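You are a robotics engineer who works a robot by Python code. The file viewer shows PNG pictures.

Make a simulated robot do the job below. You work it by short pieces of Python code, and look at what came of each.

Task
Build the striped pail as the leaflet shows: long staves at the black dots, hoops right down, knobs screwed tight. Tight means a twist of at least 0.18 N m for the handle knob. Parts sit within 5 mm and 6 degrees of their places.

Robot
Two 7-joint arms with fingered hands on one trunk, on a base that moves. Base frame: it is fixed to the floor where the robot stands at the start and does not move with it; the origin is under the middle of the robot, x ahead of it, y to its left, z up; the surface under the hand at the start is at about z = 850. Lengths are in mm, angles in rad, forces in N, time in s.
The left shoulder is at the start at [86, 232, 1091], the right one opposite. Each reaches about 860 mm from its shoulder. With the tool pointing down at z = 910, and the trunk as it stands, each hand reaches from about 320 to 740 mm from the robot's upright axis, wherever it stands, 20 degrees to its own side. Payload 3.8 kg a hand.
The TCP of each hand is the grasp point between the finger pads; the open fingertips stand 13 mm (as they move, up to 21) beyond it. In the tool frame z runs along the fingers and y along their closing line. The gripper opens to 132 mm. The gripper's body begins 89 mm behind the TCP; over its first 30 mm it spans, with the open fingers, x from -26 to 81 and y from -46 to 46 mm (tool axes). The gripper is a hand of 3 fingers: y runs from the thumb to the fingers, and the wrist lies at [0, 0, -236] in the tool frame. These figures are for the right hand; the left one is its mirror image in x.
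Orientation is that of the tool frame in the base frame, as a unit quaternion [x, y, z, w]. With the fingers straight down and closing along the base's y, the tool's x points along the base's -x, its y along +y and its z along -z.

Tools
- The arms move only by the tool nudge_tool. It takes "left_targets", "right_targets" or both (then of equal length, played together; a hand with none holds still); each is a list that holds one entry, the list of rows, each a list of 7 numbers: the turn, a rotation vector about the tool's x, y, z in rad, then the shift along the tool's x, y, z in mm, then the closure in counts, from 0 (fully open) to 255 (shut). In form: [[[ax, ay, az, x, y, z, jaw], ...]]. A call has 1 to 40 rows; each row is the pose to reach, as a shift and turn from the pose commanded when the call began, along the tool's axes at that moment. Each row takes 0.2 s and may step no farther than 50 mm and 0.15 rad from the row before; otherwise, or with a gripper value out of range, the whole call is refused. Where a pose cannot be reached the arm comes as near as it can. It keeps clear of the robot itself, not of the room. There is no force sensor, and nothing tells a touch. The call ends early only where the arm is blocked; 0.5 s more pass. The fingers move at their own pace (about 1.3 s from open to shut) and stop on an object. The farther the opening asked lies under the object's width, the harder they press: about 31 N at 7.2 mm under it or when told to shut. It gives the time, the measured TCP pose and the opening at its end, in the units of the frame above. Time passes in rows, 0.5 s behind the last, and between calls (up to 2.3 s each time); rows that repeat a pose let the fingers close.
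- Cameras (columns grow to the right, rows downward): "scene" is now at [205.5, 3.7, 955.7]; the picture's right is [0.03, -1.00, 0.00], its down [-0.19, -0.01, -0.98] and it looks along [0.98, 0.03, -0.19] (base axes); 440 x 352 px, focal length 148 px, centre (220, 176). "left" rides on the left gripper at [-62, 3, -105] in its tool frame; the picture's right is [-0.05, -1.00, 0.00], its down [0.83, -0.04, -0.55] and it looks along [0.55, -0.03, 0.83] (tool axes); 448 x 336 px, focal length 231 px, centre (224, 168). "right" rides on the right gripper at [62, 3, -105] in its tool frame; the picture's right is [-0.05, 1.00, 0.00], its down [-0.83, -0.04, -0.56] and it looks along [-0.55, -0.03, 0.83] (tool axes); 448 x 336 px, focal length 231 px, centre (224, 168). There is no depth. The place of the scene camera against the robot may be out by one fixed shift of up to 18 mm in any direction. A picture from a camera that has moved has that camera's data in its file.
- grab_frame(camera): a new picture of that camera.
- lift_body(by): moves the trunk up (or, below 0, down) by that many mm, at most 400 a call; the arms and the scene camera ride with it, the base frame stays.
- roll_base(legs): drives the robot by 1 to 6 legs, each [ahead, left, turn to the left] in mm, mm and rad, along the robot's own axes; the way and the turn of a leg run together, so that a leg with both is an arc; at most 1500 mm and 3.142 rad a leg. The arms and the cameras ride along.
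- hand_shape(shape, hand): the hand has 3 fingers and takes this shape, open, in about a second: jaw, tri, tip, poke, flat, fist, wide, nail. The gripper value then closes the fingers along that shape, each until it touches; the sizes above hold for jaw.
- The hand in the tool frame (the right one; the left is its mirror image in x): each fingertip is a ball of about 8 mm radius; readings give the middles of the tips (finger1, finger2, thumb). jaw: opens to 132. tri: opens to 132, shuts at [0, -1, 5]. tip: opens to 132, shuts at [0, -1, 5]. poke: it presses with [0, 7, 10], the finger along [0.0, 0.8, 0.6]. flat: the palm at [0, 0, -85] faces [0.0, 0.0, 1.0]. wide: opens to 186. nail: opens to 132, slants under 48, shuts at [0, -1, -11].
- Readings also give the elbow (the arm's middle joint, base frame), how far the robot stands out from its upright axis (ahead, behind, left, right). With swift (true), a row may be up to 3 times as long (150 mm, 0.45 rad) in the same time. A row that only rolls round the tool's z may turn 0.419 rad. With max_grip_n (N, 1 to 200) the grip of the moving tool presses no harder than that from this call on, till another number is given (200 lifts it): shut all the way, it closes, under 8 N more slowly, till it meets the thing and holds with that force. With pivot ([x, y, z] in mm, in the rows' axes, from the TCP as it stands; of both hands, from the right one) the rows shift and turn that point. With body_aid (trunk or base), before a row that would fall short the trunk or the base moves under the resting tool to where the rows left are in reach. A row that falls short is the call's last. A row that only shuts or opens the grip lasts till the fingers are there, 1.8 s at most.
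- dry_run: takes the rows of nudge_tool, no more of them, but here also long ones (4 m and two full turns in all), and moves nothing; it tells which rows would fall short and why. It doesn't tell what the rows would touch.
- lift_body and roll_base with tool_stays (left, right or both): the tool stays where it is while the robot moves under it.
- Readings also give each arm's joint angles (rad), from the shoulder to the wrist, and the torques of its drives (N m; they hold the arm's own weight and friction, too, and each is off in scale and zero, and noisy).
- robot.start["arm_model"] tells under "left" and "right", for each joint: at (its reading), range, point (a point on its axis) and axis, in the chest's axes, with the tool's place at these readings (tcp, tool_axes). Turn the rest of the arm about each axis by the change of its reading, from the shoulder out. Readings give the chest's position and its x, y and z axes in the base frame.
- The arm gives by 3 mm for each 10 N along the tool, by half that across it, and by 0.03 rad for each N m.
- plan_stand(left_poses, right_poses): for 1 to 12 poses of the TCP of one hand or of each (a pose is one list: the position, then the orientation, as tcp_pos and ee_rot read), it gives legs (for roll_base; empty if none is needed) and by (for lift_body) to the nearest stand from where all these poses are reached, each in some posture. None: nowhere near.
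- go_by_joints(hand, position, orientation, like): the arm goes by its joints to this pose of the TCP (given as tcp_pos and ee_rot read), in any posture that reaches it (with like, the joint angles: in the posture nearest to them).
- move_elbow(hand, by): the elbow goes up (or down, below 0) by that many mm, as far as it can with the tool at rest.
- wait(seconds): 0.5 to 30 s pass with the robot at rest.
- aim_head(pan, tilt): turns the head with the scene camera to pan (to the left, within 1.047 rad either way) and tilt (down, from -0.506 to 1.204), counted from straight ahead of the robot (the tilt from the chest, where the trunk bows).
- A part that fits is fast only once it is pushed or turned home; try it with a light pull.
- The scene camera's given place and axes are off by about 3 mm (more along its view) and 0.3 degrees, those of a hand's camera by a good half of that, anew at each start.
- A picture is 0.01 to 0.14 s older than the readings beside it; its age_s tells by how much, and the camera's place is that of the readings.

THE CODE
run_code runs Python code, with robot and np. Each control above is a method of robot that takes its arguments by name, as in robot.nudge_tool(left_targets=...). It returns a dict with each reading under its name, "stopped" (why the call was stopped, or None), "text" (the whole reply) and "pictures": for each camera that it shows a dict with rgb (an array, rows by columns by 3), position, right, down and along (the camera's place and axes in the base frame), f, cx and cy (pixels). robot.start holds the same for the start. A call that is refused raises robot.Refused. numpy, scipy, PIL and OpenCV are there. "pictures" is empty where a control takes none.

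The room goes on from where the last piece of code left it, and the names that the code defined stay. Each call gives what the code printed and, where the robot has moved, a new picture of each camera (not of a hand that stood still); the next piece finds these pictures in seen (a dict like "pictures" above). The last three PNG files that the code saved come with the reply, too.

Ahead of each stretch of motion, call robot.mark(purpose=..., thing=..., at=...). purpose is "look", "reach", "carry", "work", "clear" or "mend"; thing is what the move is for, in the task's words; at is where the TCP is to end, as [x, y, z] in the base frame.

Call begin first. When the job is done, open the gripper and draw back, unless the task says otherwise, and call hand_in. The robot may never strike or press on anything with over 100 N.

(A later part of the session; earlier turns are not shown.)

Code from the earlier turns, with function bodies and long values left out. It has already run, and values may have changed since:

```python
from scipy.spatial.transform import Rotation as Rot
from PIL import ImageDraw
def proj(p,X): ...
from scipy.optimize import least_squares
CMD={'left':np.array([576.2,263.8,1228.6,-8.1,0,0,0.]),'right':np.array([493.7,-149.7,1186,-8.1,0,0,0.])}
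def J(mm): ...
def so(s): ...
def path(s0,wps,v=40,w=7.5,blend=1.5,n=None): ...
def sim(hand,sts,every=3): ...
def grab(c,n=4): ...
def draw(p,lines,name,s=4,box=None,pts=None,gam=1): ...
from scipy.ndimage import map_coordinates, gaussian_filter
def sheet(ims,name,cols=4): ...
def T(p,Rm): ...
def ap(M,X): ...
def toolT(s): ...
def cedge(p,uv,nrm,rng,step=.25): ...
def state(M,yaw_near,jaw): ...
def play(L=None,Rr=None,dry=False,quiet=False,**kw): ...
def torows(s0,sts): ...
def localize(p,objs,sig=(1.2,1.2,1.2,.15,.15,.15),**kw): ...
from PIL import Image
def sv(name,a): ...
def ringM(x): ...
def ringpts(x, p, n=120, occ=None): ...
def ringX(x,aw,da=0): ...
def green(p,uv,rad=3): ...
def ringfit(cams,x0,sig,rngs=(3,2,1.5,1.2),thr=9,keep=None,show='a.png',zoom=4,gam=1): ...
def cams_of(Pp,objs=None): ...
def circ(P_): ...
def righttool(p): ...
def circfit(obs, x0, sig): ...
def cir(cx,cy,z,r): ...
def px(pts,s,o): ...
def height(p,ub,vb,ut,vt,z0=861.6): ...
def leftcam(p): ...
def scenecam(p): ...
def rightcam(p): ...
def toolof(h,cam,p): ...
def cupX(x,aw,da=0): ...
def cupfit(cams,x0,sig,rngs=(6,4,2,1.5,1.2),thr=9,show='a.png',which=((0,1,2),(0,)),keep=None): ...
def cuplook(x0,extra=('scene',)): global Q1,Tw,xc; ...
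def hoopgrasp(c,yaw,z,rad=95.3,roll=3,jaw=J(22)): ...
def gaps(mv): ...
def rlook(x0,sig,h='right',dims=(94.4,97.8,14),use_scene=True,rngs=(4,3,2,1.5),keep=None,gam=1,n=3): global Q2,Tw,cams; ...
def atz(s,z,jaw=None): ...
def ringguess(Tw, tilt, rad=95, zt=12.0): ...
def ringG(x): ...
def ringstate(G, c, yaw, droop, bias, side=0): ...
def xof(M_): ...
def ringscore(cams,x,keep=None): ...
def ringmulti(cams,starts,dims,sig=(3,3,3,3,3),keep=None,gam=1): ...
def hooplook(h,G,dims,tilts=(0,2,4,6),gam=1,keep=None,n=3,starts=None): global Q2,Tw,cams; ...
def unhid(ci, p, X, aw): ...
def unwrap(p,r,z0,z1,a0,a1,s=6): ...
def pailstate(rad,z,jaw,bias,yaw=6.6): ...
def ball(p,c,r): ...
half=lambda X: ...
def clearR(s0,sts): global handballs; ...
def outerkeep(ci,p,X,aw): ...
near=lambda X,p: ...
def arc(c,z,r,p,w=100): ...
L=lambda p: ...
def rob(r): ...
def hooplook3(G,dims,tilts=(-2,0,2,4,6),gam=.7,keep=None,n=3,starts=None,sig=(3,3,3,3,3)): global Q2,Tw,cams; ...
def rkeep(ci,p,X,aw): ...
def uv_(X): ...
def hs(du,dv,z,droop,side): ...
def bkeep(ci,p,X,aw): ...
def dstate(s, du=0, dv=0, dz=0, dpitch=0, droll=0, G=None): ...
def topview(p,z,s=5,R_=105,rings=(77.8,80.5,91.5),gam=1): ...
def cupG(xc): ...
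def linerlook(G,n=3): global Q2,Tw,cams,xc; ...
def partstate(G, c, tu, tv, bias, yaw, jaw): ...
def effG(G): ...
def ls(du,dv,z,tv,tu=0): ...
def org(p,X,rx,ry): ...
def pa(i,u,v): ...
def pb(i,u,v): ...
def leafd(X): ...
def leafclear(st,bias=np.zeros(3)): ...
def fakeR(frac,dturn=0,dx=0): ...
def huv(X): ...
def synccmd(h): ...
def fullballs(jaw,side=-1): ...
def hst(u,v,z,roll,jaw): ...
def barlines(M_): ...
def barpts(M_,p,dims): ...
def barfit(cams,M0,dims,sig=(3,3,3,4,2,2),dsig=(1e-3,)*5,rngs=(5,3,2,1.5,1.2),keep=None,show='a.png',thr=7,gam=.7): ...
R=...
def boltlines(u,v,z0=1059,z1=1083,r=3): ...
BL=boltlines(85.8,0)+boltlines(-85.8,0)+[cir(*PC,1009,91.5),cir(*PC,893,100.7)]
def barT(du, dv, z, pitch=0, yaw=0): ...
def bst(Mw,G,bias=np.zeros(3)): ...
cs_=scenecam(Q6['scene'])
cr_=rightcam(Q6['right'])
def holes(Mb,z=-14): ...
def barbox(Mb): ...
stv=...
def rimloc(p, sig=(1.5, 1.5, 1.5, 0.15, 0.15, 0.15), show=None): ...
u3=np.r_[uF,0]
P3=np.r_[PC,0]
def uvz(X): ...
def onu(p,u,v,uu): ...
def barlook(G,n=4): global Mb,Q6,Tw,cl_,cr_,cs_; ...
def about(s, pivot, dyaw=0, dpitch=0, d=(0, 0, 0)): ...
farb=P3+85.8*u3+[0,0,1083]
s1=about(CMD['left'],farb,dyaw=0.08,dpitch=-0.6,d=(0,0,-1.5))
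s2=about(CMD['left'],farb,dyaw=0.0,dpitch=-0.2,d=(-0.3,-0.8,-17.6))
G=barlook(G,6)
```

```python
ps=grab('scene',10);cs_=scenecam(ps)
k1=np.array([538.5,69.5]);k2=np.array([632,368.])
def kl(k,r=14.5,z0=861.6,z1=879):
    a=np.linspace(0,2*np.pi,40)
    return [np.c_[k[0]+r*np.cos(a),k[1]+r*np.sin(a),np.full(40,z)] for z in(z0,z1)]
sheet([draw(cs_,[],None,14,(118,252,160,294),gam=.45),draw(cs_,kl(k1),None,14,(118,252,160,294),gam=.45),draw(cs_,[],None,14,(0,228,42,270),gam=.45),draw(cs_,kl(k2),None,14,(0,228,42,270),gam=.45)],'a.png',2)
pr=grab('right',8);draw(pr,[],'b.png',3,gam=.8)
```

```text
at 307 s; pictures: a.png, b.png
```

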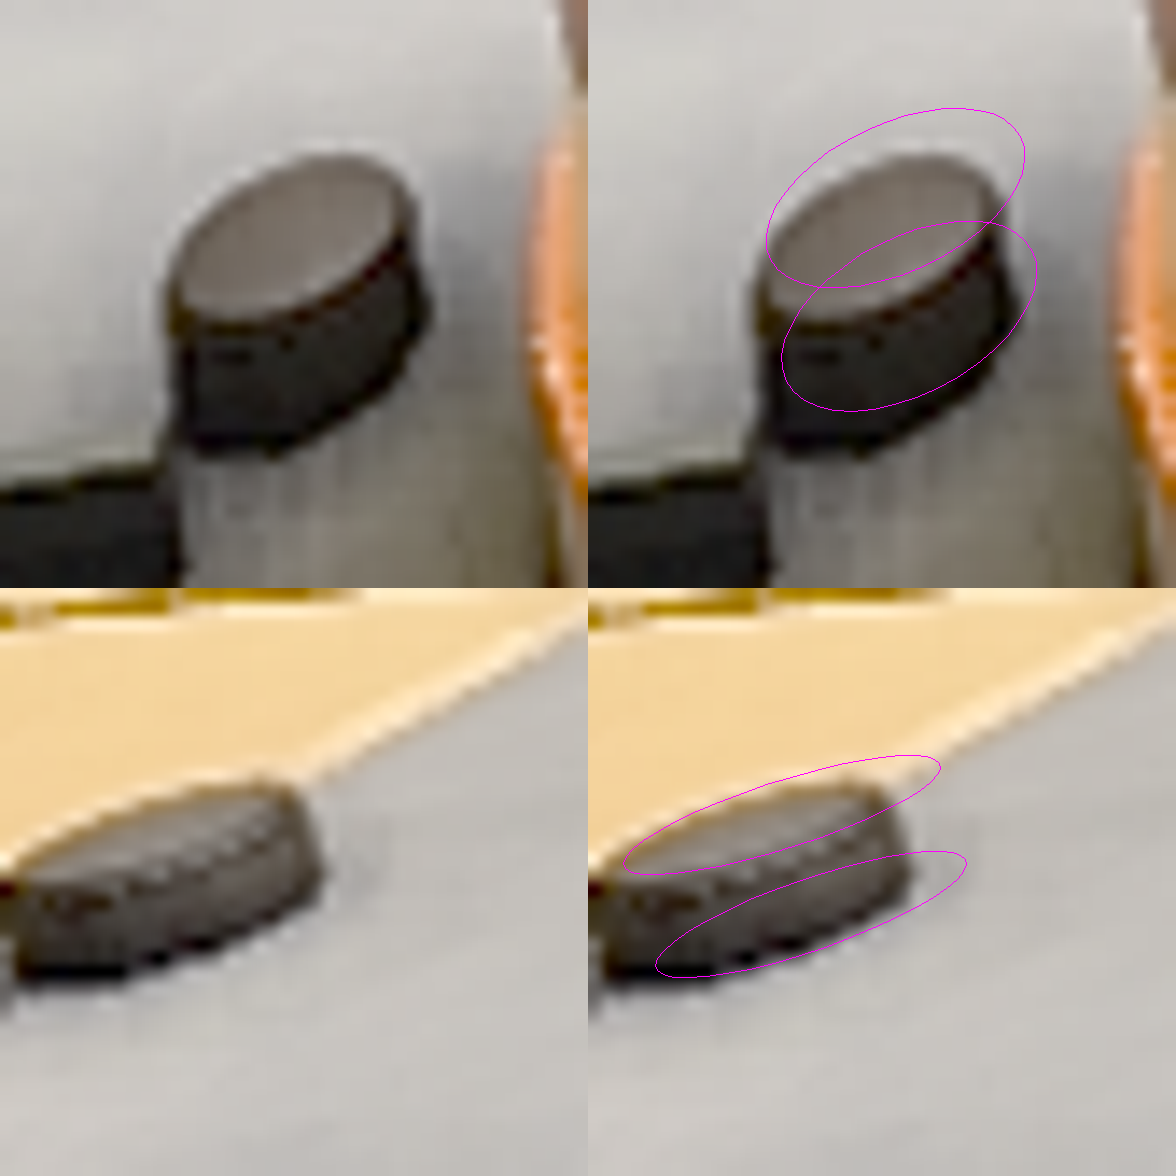

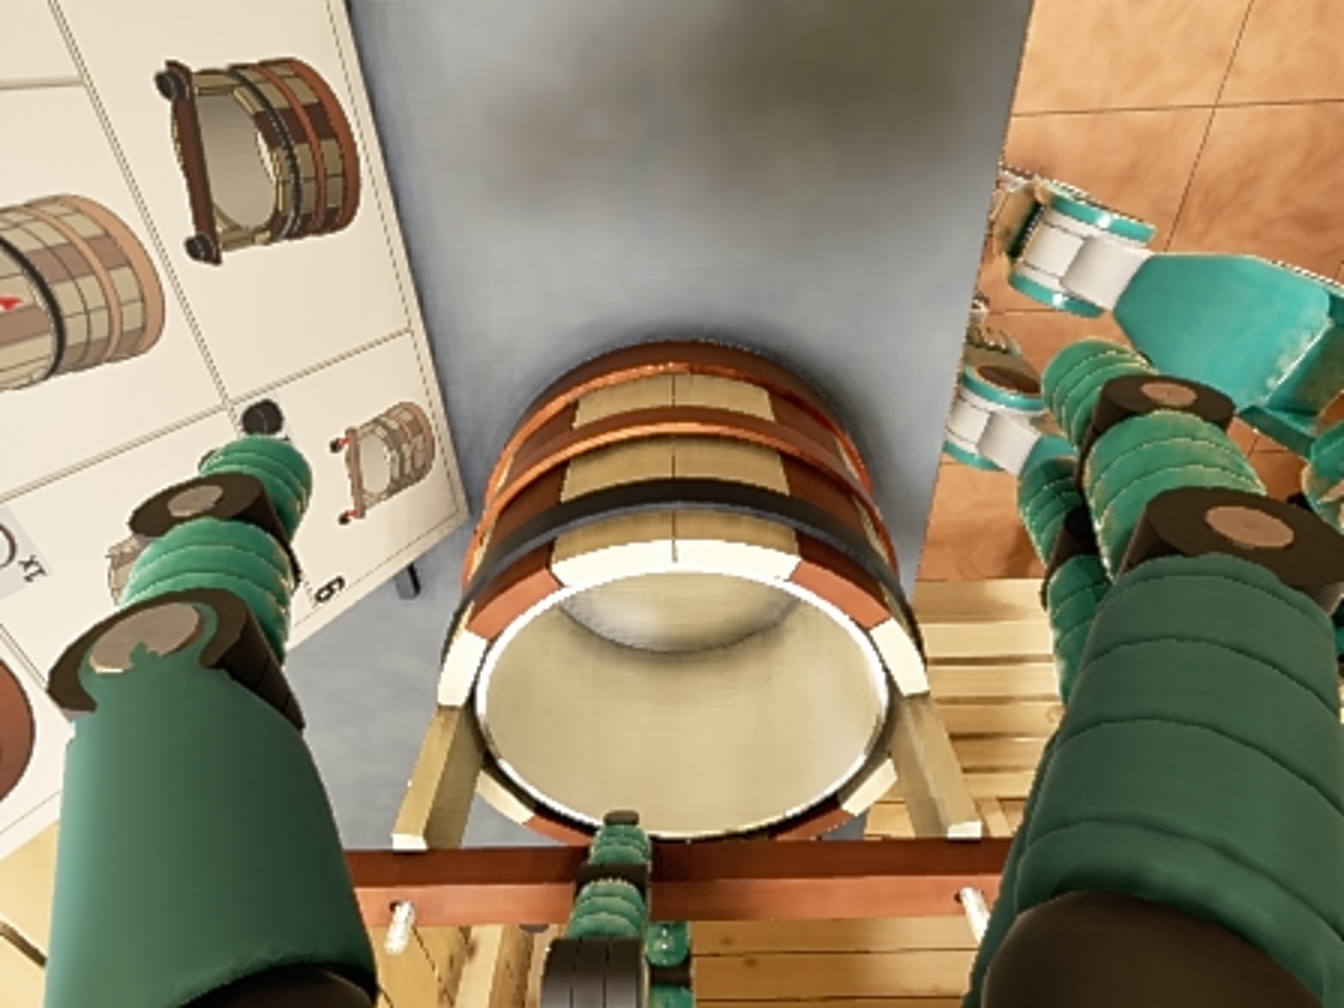

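```python
def knobpts(M_,p,r,h,Mv=None,n=48):
    # frame: origin at the middle of the bottom face, z up. Points on visible outline, with tangents
    Mv=M_ if Mv is None else Mv
    c=ap(np.linalg.inv(Mv),p['position'][None])[0];d=np.hypot(c[0],c[1]);a0=np.arctan2(c[1],c[0]);al=np.arccos(min(13/d,1)) if d>13 else 0
    a=np.linspace(0,2*np.pi,n,endpoint=False);vis=np.cos(a-a0)>np.cos(al)
    P_=[];Tn=[];K=[]
    for z,keep,k in((h,np.ones(n,bool) if c[2]>17 else vis,0),(0,vis if c[2]>0 else np.ones(n,bool),1)):
        for t in a[keep]: P_.append([r*np.cos(t),r*np.sin(t),z]);Tn.append([-np.sin(t),np.cos(t),0]);K.append(k+(2 if(k==0 and np.cos(t-a0)>np.cos(al) and c[2]>17) else 0))
    if d>14:
        for t in(a0-al,a0+al):
            for z in np.linspace(.2,.8,6): P_.append([r*np.cos(t),r*np.sin(t),z*h]);Tn.append([0,0,1]);K.append(3)
    return np.array(P_),np.array(Tn),np.array(K)
def knobfit(cams,M0,r,h,sig=(4,4,1e-3,1e-3,1e-3,1,1.5),rngs=(4,3,2,1.5,1.2),show='a.png',thr=5,kinds=(0,1,2,3),gam=.5,keep=None):
    sig=np.array(sig,float);d=np.zeros(7)
    def mod(d): x=d*sig;return M0@T(x[:3],Rot.from_rotvec(np.radians([x[3],x[4],0]))),r+x[5],h+x[6]
    for rng in rngs:
        M_,r_,h_=mod(d);S_=[]
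        for ci,p in enumerate(cams):
            P_,Tn,K=knobpts(M_,p,r_,h_);X=ap(M_,P_);uv=proj(p,X);tn=proj(p,ap(M_,P_+.2*Tn))-uv;tn/=np.linalg.norm(tn,axis=1)[:,None]+1e-9;nr=np.stack([-tn[:,1],tn[:,0]],1)
            e,g_=cedge(p,uv,nr,rng);m=(g_>thr)&~green(p,uv)&np.isin(K,kinds)
            if keep is not None: m&=keep(ci,p,X,P_,K)
            S_.append((p,m,e,nr,M_))
        def f(d):
            M_,r_,h_=mod(d);return np.concatenate([rob(((proj(p,ap(M_,knobpts(M_,p,r_,h_,Mv)[0]))-e)*nr).sum(1)[m]/.4) for p,m,e,nr,Mv in S_]+[d*2])
        s_=least_squares(f,d);d=s_.x
    M_,r_,h_=mod(d);print('knob at',M_[:3,3].round(2),'axis',M_[:3,2].round(3),'r,h',round(r_,2),round(h_,2),[int(q[1].sum()) for q in S_],'mad',(np.median(np.abs(s_.fun[:-7]))*.4).round(2))
    if show:
        ims=[]
        for p,m,e,nr,Mv in S_:
            uv=proj(p,ap(M_,knobpts(M_,p,r_,h_,Mv)[0]));H,W=p['rgb'].shape[:2];lo=np.maximum(uv.min(0)-14,0);hi=np.minimum(uv.max(0)+14,[W,H])
            ims.append(draw(p,[],None,min(16,800/(hi-lo)[1],(1400/len(cams))/(hi-lo)[0]),[*lo,*hi],pts=uv[m],gam=gam))
        sheet(ims,show,len(cams))
    return M_,r_,h_
K1,r1,h1=knobfit([cs_],T([534,71,861.6],np.eye(3)),13.5,17,show='a.png')
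K2,r2,h2=knobfit([cs_],T([625,370,861.6],np.eye(3)),13.5,17,show='b.png')
# does a roll row with a little shift or a pivot count as a pure roll?
print(robot.dry_run.__doc__)
```

```text
knob at [530.65  69.   861.6 ] axis [0. 0. 1.] r,h 13.66 18.04 [83] mad 0.21
knob at [627.28 369.16 861.6 ] axis [0. 0. 1.] r,h 13.55 17.39 [66] mad 0.12
None
at 307 s; pictures: a.png, b.png
```

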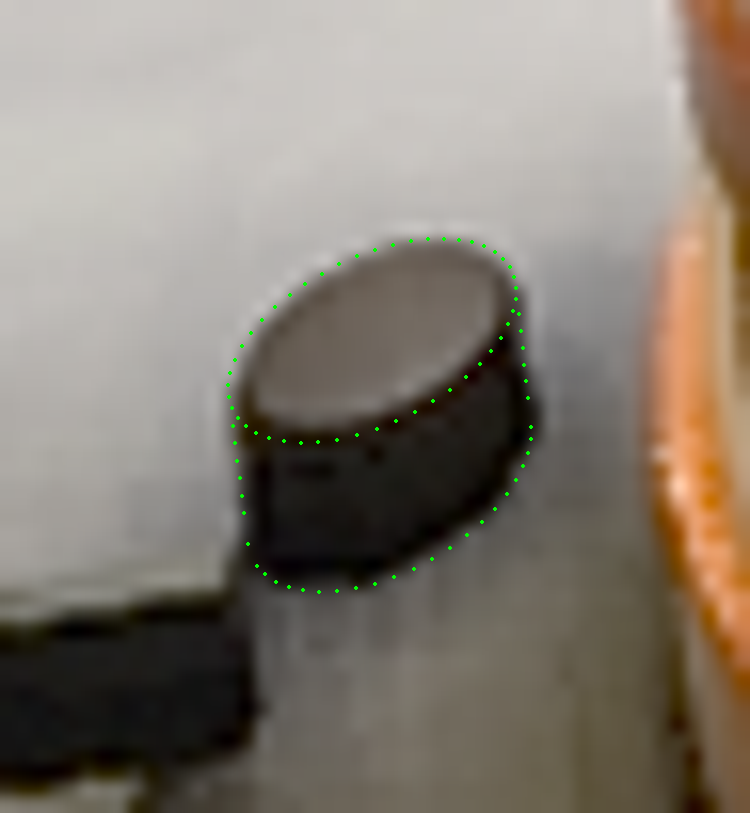

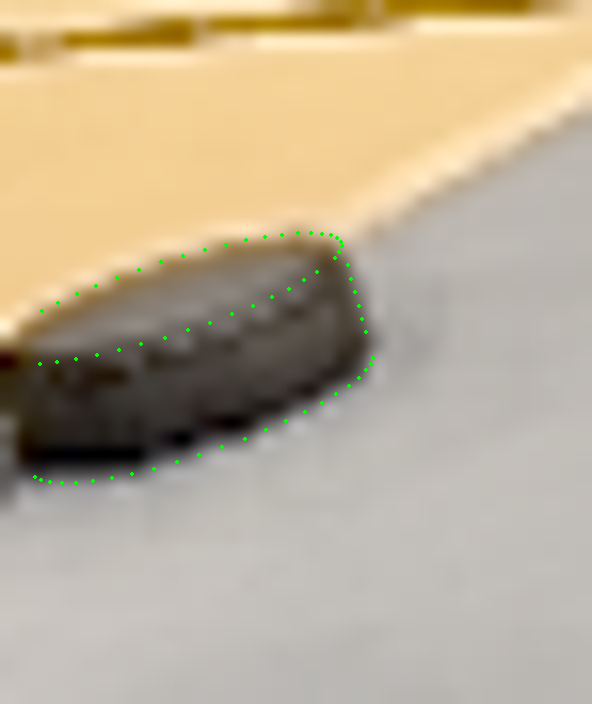

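```python
cl_=leftcam(grab('left',6))
def tv(p,z,x0,x1,y0,y1,s=5,gam=.5):
    X,Y=np.meshgrid(np.arange(x1,x0,-1/s),np.arange(y1,y0,-1/s),indexing='ij');uv=proj(p,np.stack([X.ravel(),Y.ravel(),np.full(X.size,z)],1))
    A=np.stack([map_coordinates(np.asarray(p['rgb'],float)[...,c],[uv[:,1]-.5,uv[:,0]-.5],order=3,cval=0) for c in range(3)],1).reshape(*X.shape,3)
    I=Image.fromarray((np.clip(A/255,0,1)**gam*255).astype(np.uint8));D=ImageDraw.Draw(I)
    for x in range(int(np.ceil(x0/20)*20),int(x1),20): D.line([(0,(x1-x)*s),(8,(x1-x)*s)],fill=(255,0,0));D.text((10,(x1-x)*s-5),str(x),fill=(255,0,0))
    for y in range(int(np.ceil(y0/20)*20),int(y1),20): D.line([((y1-y)*s,0),((y1-y)*s,8)],fill=(255,0,0));D.text(((y1-y)*s-8,10),str(y),fill=(255,0,0))
    return I
sheet([tv(cs_,879,440,600,20,160),tv(cl_,879,440,600,20,160)],'a.png',2)
nearb=P3-86.0*u3;nearb[2]=1083;print(farb,nearb)
for nm,b in(('near',nearb),('far',farb)):
    print(nm);sim('left',path(CMD['left'],[np.array([b[0],b[1],1100,6.6,0,0,200])],v=20),every=100)
    sts=[np.array([b[0],b[1],1100,y,0,0,200]) for y in (6.6,90,170,90,0,-90,-150)]
    print(robot.dry_run(left_targets=[torows(CMD['left'],sts)])['text'])
```

```text
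[ 621.35  -54.81 1083.  ] [ 450.68  -74.47 1083.  ]
near
0 [ 550.83  -64.22 1065.87    6.71   -1.1    -3.01  252.34] [ 1.73  0.64 -1.13  1.44 -1.44  1.71 -0.13] 0.0 0.0 [ 452.52  224.12 1244.5 ]
7 [ 450.68  -74.47 1100.      6.6     0.      0.    200.  ] [ 1.82  0.65 -1.09  1.74 -1.33  1.76  0.2 ] 0.0 0.0 [ 447.78  217.68 1272.45]
every row is in reach
left fingertips at the last pose, as now bent (base frame): [[447.0, -95.0, 1096.0], [468.0, -84.0, 1096.0], [440.0, -60.0, 1098.0]]
far
0 [ 560.54  -63.07 1066.66    6.71   -1.08   -2.94  251.12] [ 1.74  0.64 -1.13  1.4  -1.45  1.71 -0.17] 0.0 0.0 [ 452.59  221.2  1245.03]
5 [ 621.35  -54.81 1100.      6.6     0.      0.    200.  ] [ 1.84  0.53 -1.17  1.01 -1.48  1.79 -0.42] 0.0 0.0 [ 447.62  179.   1268.42]
left hand would fall short: row 7 (row 7: joint 7 at its end (1 is at the shoulder); short by 0.0 mm and 0.122 rad; another posture of the arm reaches the last pose; with body_aid the robot looks for a place from which the rows are in reach)
left fingertips at the last pose, as now bent (base frame): [[618.0, -76.0, 1097.0], [639.0, -64.0, 1097.0], [611.0, -40.0, 1099.0]]
at 307 s; pictures: scene, a.png
```

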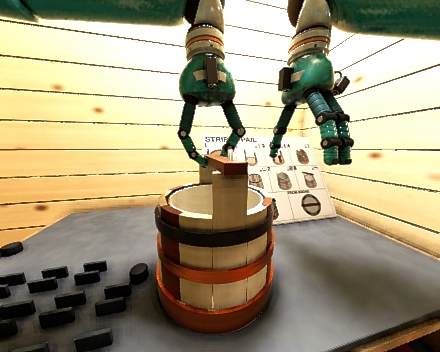

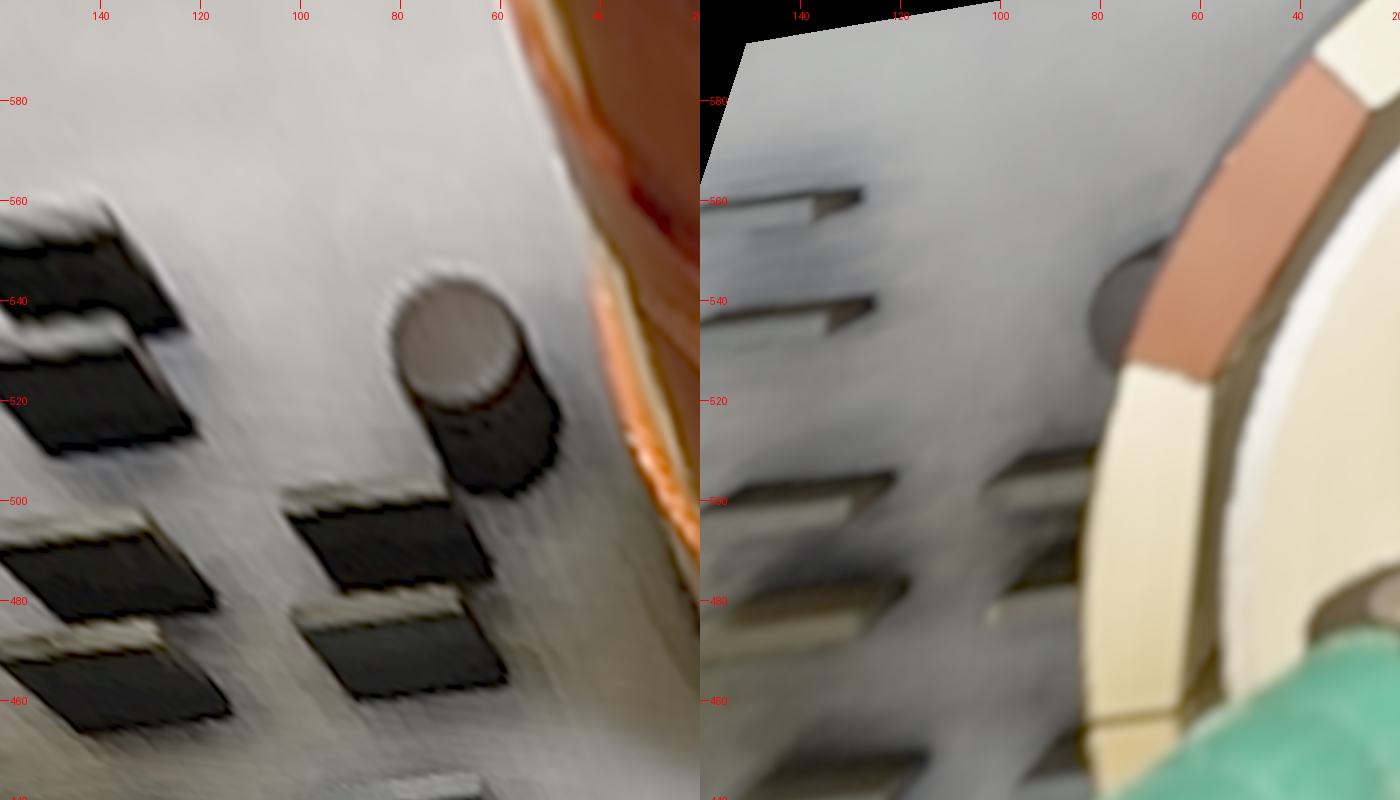

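```python
s0=CMD['left'].copy();JO=J(43)
kc=np.array([629.5,368.5]);yk=75.
def over(c,yaw,z,jaw,e=(0,2.0)):
    s=np.array([c[0],c[1],z,yaw,0,0,jaw],float);s[:2]-=so(s).apply([e[0],e[1],0])[:2];return s
pre=over(kc,yk,915,JO)
a=s0.copy();a[6]=J(32);a[2]+=.5
b=s0.copy();b[6]=JO;b[2]+=2
c=atz(b,1108);c[4:6]=0
d=c.copy();d[:3]=[575,70,1100];d[3]=28
e=atz(pre,965);e[:2]+=[-4,-22]
rows1=[a,b]+list(path(b,[c],v=22,blend=.5))
rows2=path(c,[d,e,pre],v=42,blend=2.5)
print(len(rows1),len(rows2));sim('left',rows2,4)
robot.mark(purpose='clear',thing='handle',at=list(map(float,c[:3])))
play(rows1,quiet=True)
robot.mark(purpose='reach',thing='handle knob',at=list(map(float,pre[:3])))
play(rows2)
pl=grab('left',6);cl_=leftcam(pl);Tw=toolof('left',cl_,pl);print('tool seen - cmd',(state(Tw,yk,0)-CMD['left'])[:6])
K2,r2,h2=knobfit([cl_],T([*kc,861.6],np.eye(3)),13.7,17.7,rngs=(7,5,3,2,1.5,1.2))
cs_=scenecam(grab('scene',6));draw(cs_,[],'b.png',10,(170,120,290,200),gam=.8)
```

```text
5 15
0 [ 557.11  -55.39 1107.5     8.04    0.      0.    171.93] [ 1.82  0.63 -1.12  1.36 -1.41  1.8  -0.14] 0.0 0.0 [ 448.2   213.49 1271.09]
4 [ 577.64   82.03 1090.94   30.13    0.      0.    171.93] [ 1.68  0.98 -1.11  1.57 -1.4   1.78  0.08] 0.0 0.0 [ 425.65  330.6  1259.77]
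8 [ 604.65  226.07 1023.66   54.58    0.      0.    171.93] [ 1.48  1.26 -1.14  1.59 -1.45  1.64  0.18] 0.0 0.0 [ 376.4   417.69 1234.87]
12 [628.77 353.48 942.1   74.44   0.     0.   171.93] [ 1.28  1.36 -1.19  1.37 -1.48  1.46  0.16] 0.0 0.0 [ 347.45  450.58 1208.27]
14 [631.43 367.98 915.    75.     0.     0.   171.93] [ 1.24  1.34 -1.2   1.32 -1.49  1.41  0.12] 0.0 0.0 [ 347.71  450.86 1197.05]
left cmd [631.43 367.98 915.    75.     0.     0.   171.93] err [-0.93 -0.08 -0.9 ] rot(deg) [-0.45 -0.35  0.05] open 42.6 elbow [346.7, 452.4, 1199.4]
    q [1.258, 1.363, -1.241, 1.337, -1.464, 1.381, 0.124] tau [18.21, 7.11, 6.65, -2.33, -0.11, -0.1, 0.03]
right cmd [ 552. -218. 1075.   97.    0.    0.    0.] err [0.1 0.8 0.6] rot(deg) [0.16 0.01 0.22] open 131.0 elbow [357.7, -407.1, 1191.6]
    q [1.517, 0.717, -0.785, 1.463, 1.468, -1.995, -2.393] tau [12.53, 3.43, 6.58, 1.26, 0.22, -0.03, -0.18]
t 313.0 stopped None
tool seen - cmd [-0.9  -0.35  0.28 -0.24 -0.35 -0.29]
knob at [628.01 370.09 861.6 ] axis [0. 0. 1.] r,h 13.93 18.04 [51] mad 0.22
at 313 s; pictures: scene, left, a.png, b.png
```

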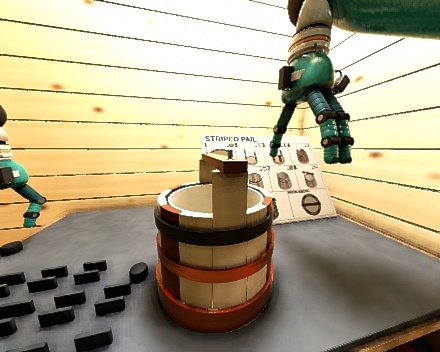

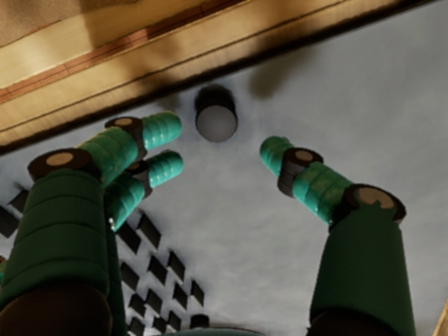

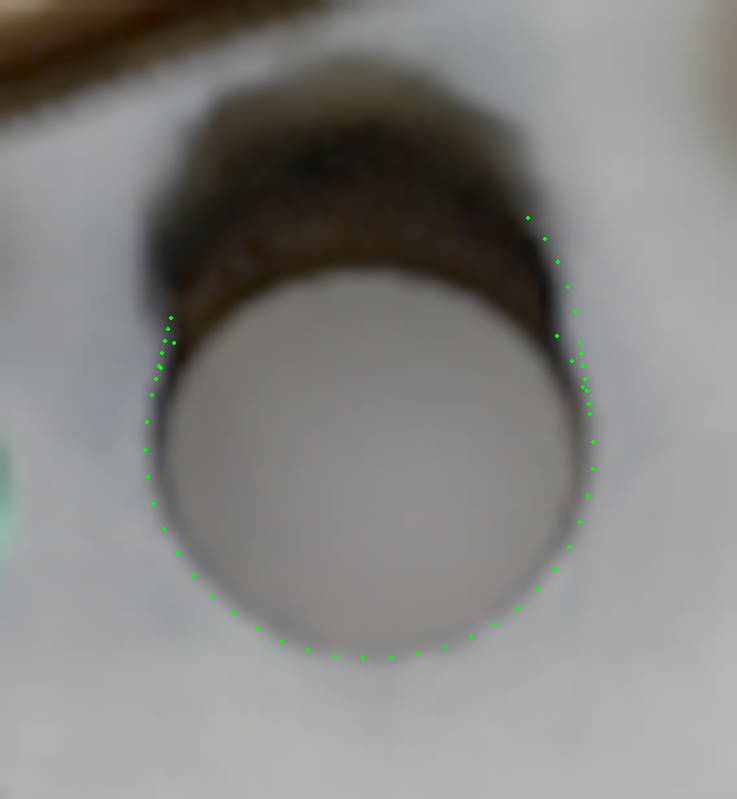

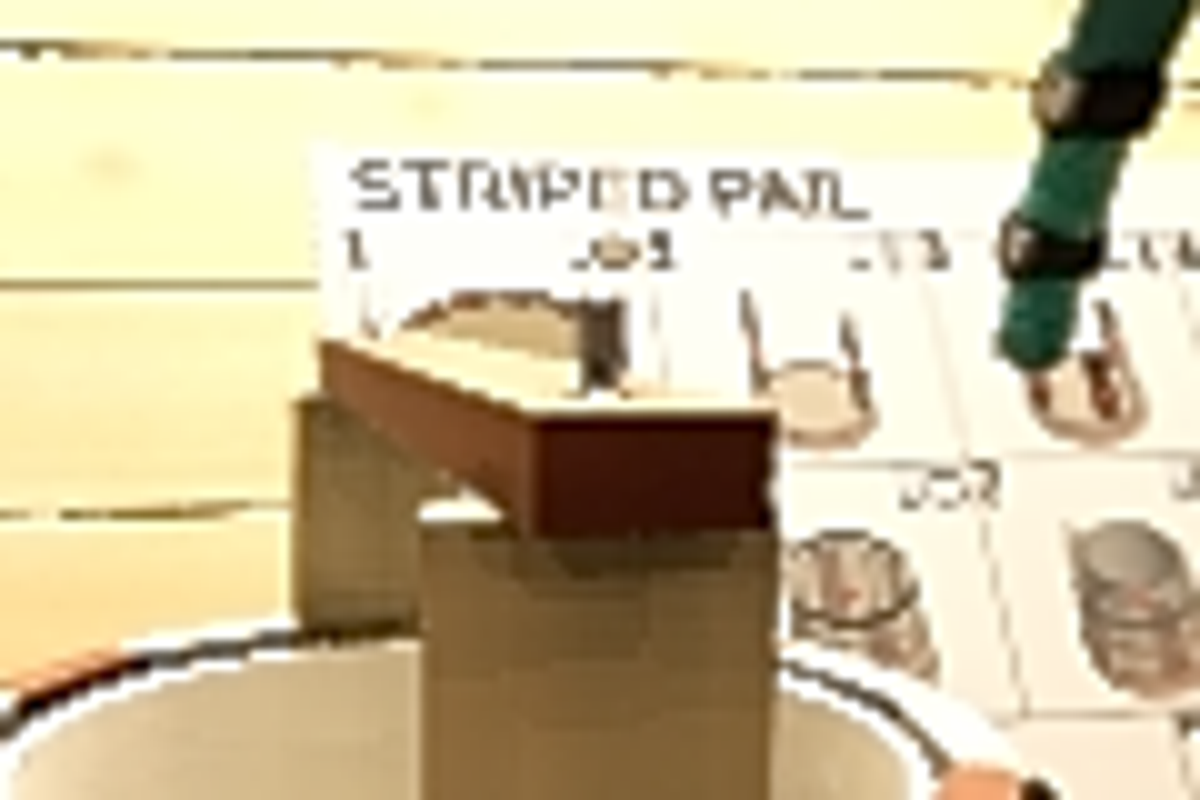

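```python
def topfit(p,M0,r,h,fitr=True,show='a.png',thr=3,gam=.5,rngs=(3,2,1.5,1.2),sigz=1e-3):
    d=np.zeros(4);sg=np.array([5,5,sigz,1 if fitr else 1e-3]);a=np.linspace(0,2*np.pi,60,endpoint=False);C=np.c_[np.cos(a),np.sin(a),0*a];Tn=np.c_[-np.sin(a),np.cos(a),0*a]
    def pts(d,o=0): x=d*sg;return ap(M0,C*(r+x[3])+[x[0],x[1],h+x[2]]+o*Tn)
    for rng in rngs:
        uv=proj(p,pts(d));tn=proj(p,pts(d,.2))-uv;tn/=np.linalg.norm(tn,axis=1)[:,None];nr=np.stack([-tn[:,1],tn[:,0]],1)
        e,g_=cedge(p,uv,nr,rng);m=(g_>thr)&~green(p,uv,2)
        s_=least_squares(lambda d:np.r_[rob(((proj(p,pts(d))-e)*nr).sum(1)[m]/.4),d*2],d);d=s_.x
    x=d*sg;M_=M0@T(x[:3],np.eye(3));print('top fit',M_[:3,3].round(2),'r',round(r+x[3],2),m.sum(),'mad',(np.median(np.abs(s_.fun[:-4]))*.4).round(2))
    uv=proj(p,pts(d));lo=np.maximum(uv.min(0)-25,0);hi=np.minimum(uv.max(0)+25,p['rgb'].shape[1::-1])
    if show: draw(p,[],show,900/(hi-lo).max(),[*lo,*hi],pts=uv[m],gam=gam)
    return M_,r+x[3]
K2b,r2=topfit(cl_,K2,13.3,17.7)
print('in tool',ap(np.linalg.inv(Tw),K2b[None,:3,3]))
print(R['left_fingertips'])
```

```text
top fit [627.74 368.66 861.6 ] r 13.03 56 mad 0.11
in tool [[-0.58  3.24 53.67]]
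[[-12.2, 28.8, 4.8], [11.5, 29.1, 5.4], [-0.1, -30.0, 4.4]]
at 313 s; pictures: a.png
```

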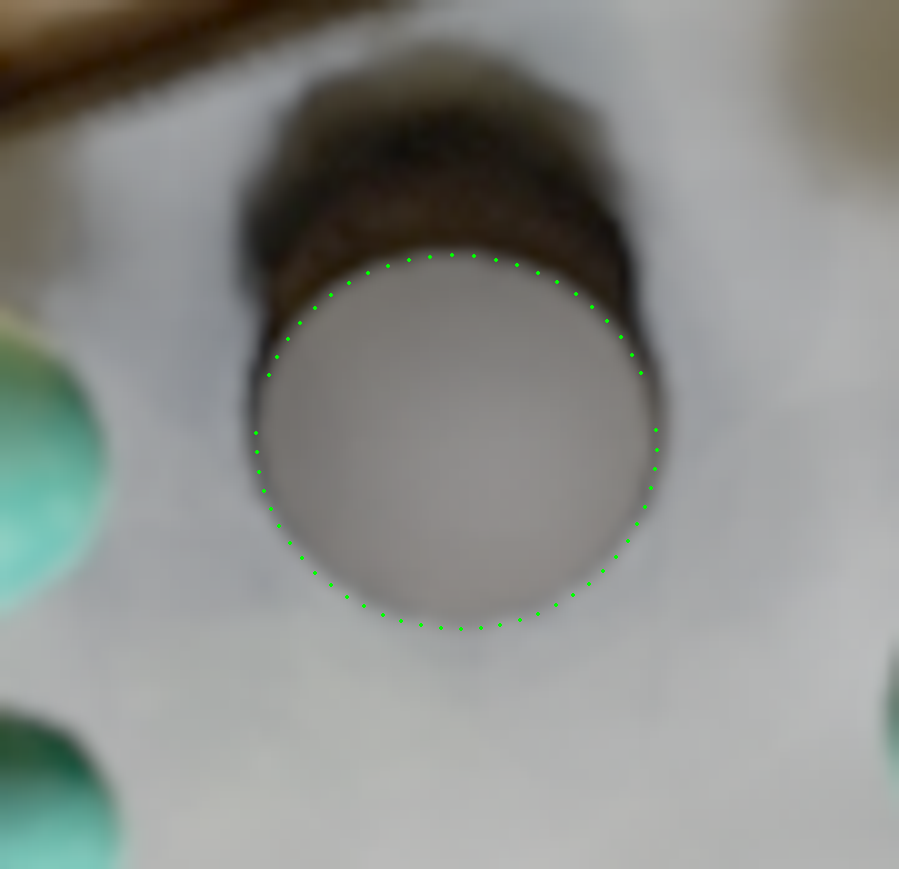

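```python
kc=np.array([627.85+.9,369.1+.35]);g=over(kc,yk,878.0,JO,e=(0,1.5));print(g-CMD['left'])
robot.mark(purpose='reach',thing='handle knob',at=list(map(float,g[:3])))
play(path(CMD['left'],[atz(g,900),g],v=12,blend=1),quiet=False)
pl=grab('left',6);cl_=leftcam(pl);Tw=toolof('left',cl_,pl);print('tool seen - cmd',(state(Tw,yk,0)-CMD['left'])[:6])
K2c,r2=topfit(cl_,K2b,13.0,17.7);print('in tool',ap(np.linalg.inv(Tw),K2c[None,:3,3]),R['left_fingertips'])
```

```text
[ -1.23   1.08 -37.     0.     0.     0.     0.  ]
left cmd [630.2  369.06 878.    75.     0.     0.   171.93] err [-1.6  -1.36  0.2 ] rot(deg) [-0.36 -0.28 -0.11] open 42.9 elbow [350.0, 449.2, 1185.4]
    q [1.204, 1.328, -1.253, 1.314, -1.487, 1.312, 0.119] tau [18.16, 6.71, 6.3, -3.03, -0.09, -0.05, 0.01]
right cmd [ 552. -218. 1075.   97.    0.    0.    0.] err [0.  0.8 0.5] rot(deg) [0.16 0.01 0.22] open 131.0 elbow [357.7, -407.1, 1191.6]
    q [1.517, 0.717, -0.785, 1.463, 1.468, -1.995, -2.393] tau [13.23, 3.7, 6.89, 1.39, 0.24, 0.02, -0.12]
t 314.4 stopped None
tool seen - cmd [ 0.57 -1.42  0.94 -0.23 -0.31 -0.41]
top fit [628.23 368.29 861.6 ] r 12.96 58 mad 0.1
in tool [[-0.04  2.74 17.32]] [[-12.2, 28.8, 4.8], [11.5, 29.1, 5.4], [-0.1, -30.0, 4.4]]
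at 314 s; pictures: scene, left, a.png
```

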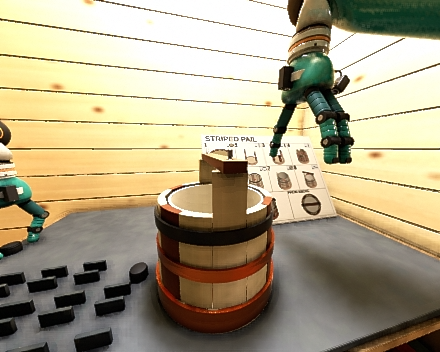

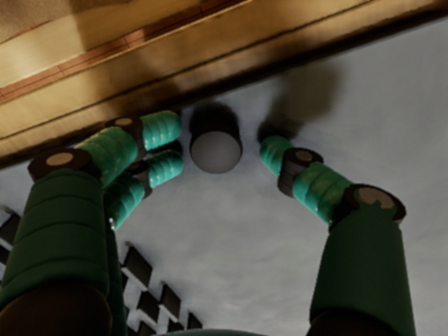

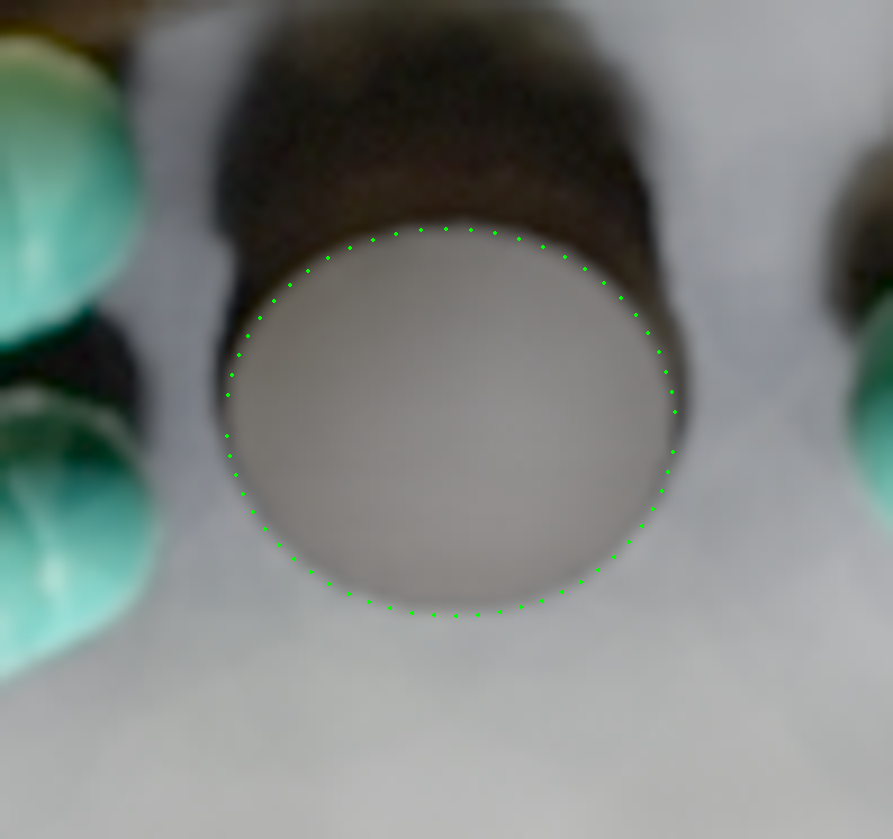

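```python
s=CMD['left'].copy()
play([atz(s,s[2],J(30)),atz(s,s[2],J(22)),atz(s,s[2],255)],max_grip_n=12)
pl=grab('left',6);cl_=leftcam(pl);Tw=toolof('left',cl_,pl);print('tool seen - cmd',(state(Tw,yk,0)-CMD['left'])[:6])
K2d,r2=topfit(cl_,K2c,13.0,17.7);print('in tool',ap(np.linalg.inv(Tw),K2d[None,:3,3]),R['left_fingertips'])
cs_=scenecam(grab('scene',6));draw(cs_,[],'b.png',14,(0,200,70,270),gam=.6)
```

```text
left cmd [630.2  369.06 878.    75.     0.     0.   255.  ] err [-1.7  -1.26 -0.1 ] rot(deg) [-0.36 -0.28 -0.11] open 25.9 elbow [350.0, 449.2, 1185.4]
    q [1.204, 1.328, -1.253, 1.314, -1.487, 1.311, 0.119] tau [18.43, 7.56, 6.65, -2.62, -0.01, 0.0, 0.02]
right cmd [ 552. -218. 1075.   97.    0.    0.    0.] err [0.1 0.8 0.4] rot(deg) [0.16 0.01 0.22] open 131.0 elbow [357.7, -407.1, 1191.6]
    q [1.517, 0.717, -0.785, 1.463, 1.468, -1.995, -2.393] tau [12.67, 3.52, 6.9, 1.74, 0.21, -0.06, -0.14]
t 315.7 stopped None
tool seen - cmd [ 0.45 -1.39  0.63 -0.24 -0.29 -0.4 ]
top fit [627.82 368.   861.6 ] r 12.99 38 mad 0.11
in tool [[ 0.34  2.94 17.01]] [[-11.5, 18.4, 4.1], [12.0, 18.7, 4.3], [0.3, -18.2, 2.4]]
at 316 s; pictures: scene, left, a.png, b.png
```

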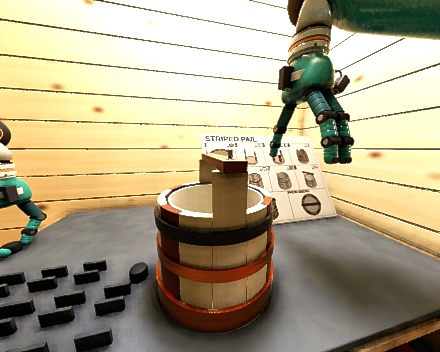

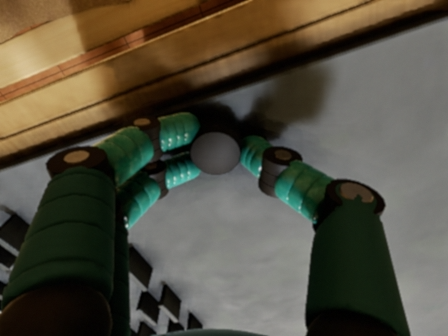

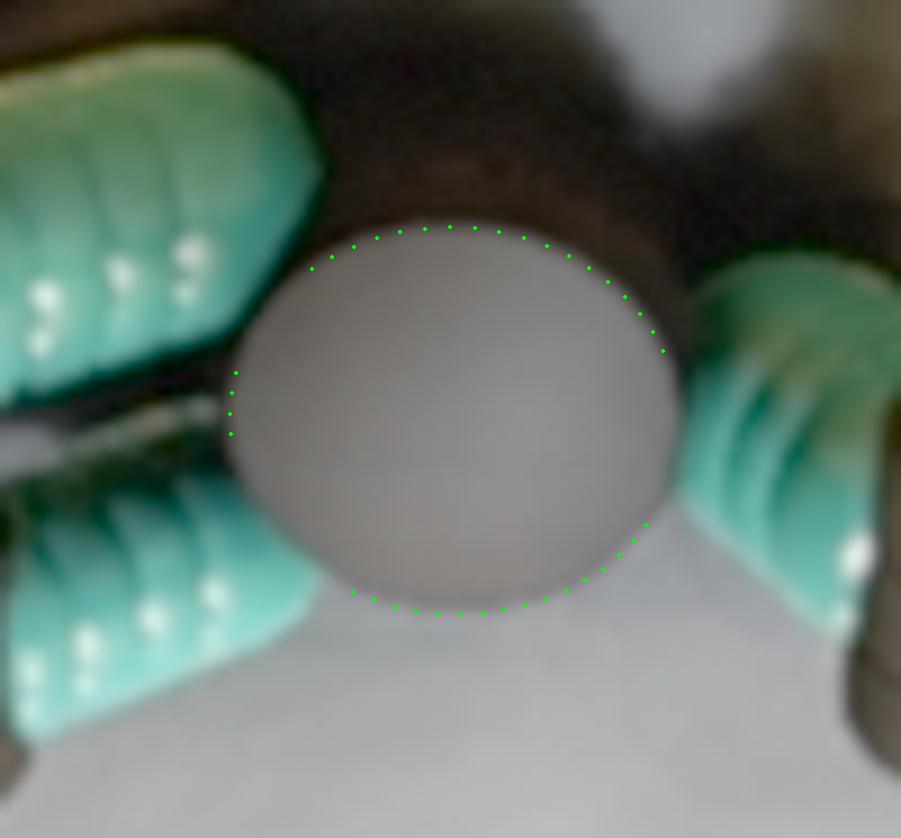

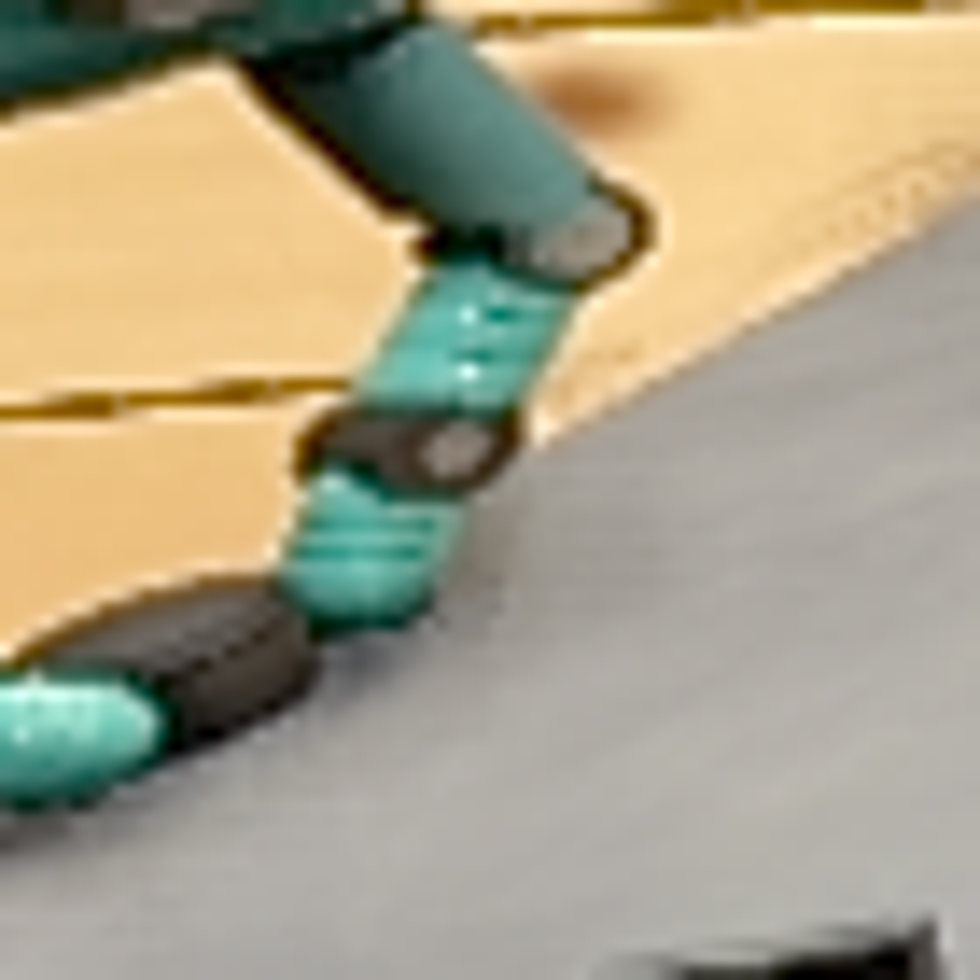

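```python
s0=CMD['left'].copy();EC=np.array([0.2,2.5])
Y0=158.
tgt=over(nearb[:2]+[-0.5,0],Y0,1104,255,e=EC)
w1=atz(s0,915);w2=np.array([520,130,1100,128,0,0,255.]);w3=atz(tgt,1118);w3[:2]+=[6,32];w3[3]=154
rows=path(s0,[atz(s0,886),w1,w2,w3,atz(tgt,1112),tgt],v=38,blend=2.2)
rows=np.vstack([atz(s0,882),rows[0:]]) if rows[0][2]>886 else rows
print(len(rows));sim('left',rows,3)
robot.mark(purpose='carry',thing='handle knob',at=list(map(float,tgt[:3])))
play(rows)
def klook(n=6,box=(195,125,265,180)):
    global cs_,cr_,cl_,Tw,pl
    cs_=scenecam(grab('scene',n));cr_=rightcam(grab('right',n));pl=grab('left',n);cl_=leftcam(pl);Tw=toolof('left',cl_,pl);print('tool seen - cmd',(state(Tw,CMD['left'][3],0)-CMD['left'])[:6],R['left_fingertips'])
klook()
GK=np.linalg.inv(toolT(s0));GK=T([0.34,2.94,17.0],Rot.from_euler('x',180,degrees=True))
Kh,r2=topfit(cl_,Tw@GK,13.0,17.7,show='a.png',sigz=2,fitr=False);GK=np.linalg.inv(Tw)@Kh;print('in tool',GK[:3,3],'uvz',uvz(Kh[:3,3]))
def kl3(M_,r=13.5,h=17.7):
    a=np.linspace(0,2*np.pi,40);return [ap(M_,np.c_[r*np.cos(a),r*np.sin(a),np.full(40,z)]) for z in(0,h)]+[ap(M_,np.array([[0,0,-5],[0,0,h]]))]
ov=[(l_,(0,255,255)) for l_ in BL[:6]+stv]
draw(cs_,ov+kl3(Kh),'b.png',16,(195,115,265,180),gam=.7);draw(cr_,ov+kl3(Kh),'c.png',10,(270,256,380,336),gam=.7)
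```

```text
18
0 [630.2  369.06 885.54  75.     0.     0.   255.  ] [ 1.22  1.33 -1.25  1.31 -1.49  1.33  0.12] 0.0 0.0 [ 350.01  449.04 1189.4 ]
3 [607.16 319.09 953.67  86.08   0.     0.   255.  ] [ 1.33  1.4  -1.22  1.54 -1.47  1.45  0.5 ] 0.0 0.0 [ 342.23  454.21 1221.52]
6 [ 568.77  235.81 1018.12  104.54    0.      0.    255.  ] [ 1.48  1.38 -1.19  1.76 -1.41  1.58  1.11] 0.0 0.0 [ 351.84  441.48 1246.8 ]
9 [ 530.38  152.33 1082.07  122.98    0.      0.    255.  ] [ 1.66  1.27 -1.16  1.86 -1.3   1.69  1.7 ] 0.0 0.0 [ 377.87  405.7  1274.22]
12 [ 491.71   53.7  1108.08  139.66    0.      0.    255.  ] [ 1.81  1.05 -1.19  1.87 -1.24  1.7   2.26] 0.0 0.0 [ 413.24  338.25 1296.54]
15 [ 456.33  -48.73 1113.23  154.93    0.      0.    255.  ] [ 1.94  0.78 -1.24  1.78 -1.21  1.65  2.72] 0.0 0.0 [ 433.99  247.46 1314.8 ]
17 [ 450.93  -72.08 1104.    158.      0.      0.    255.  ] [ 1.95  0.71 -1.26  1.75 -1.22  1.63  2.8 ] 0.0 0.0 [ 436.82  225.41 1313.15]
left cmd [ 450.93  -72.08 1104.    158.      0.      0.    255.  ] err [-2.23 -0.12 -0.2 ] rot(deg) [-0.4  -0.27  0.21] open 24.7 elbow [437.7, 228.5, 1313.3]
    q [1.95, 0.716, -1.248, 1.758, -1.225, 1.628, 2.815] tau [20.27, 3.3, 6.58, -4.55, -0.06, -0.14, -0.01]
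right cmd [ 552. -218. 1075.   97.    0.    0.    0.] err [0.2 0.9 0.5] rot(deg) [0.16 0.01 0.22] open 131.0 elbow [355.4, -407.6, 1192.1]
    q [1.518, 0.717, -0.785, 1.463, 1.47, -1.995, -2.391] tau [12.82, 3.84, 6.3, 1.7, 0.17, 0.05, -0.12]
t 319.8 stopped None
tool seen - cmd [-1.12 -0.49  2.59  0.01 -0.3   0.42] [[-12.3, 19.2, 4.9], [12.0, 18.7, 4.3], [0.3, -18.2, 2.4]]
top fit [ 449.53  -75.57 1089.01] r 13.0 36 mad 0.13
in tool [ 0.78  2.76 17.6 ] uvz [ -87.27   -0.96 1089.01]
at 320 s; pictures: scene, left, a.png, b.png, c.png
```

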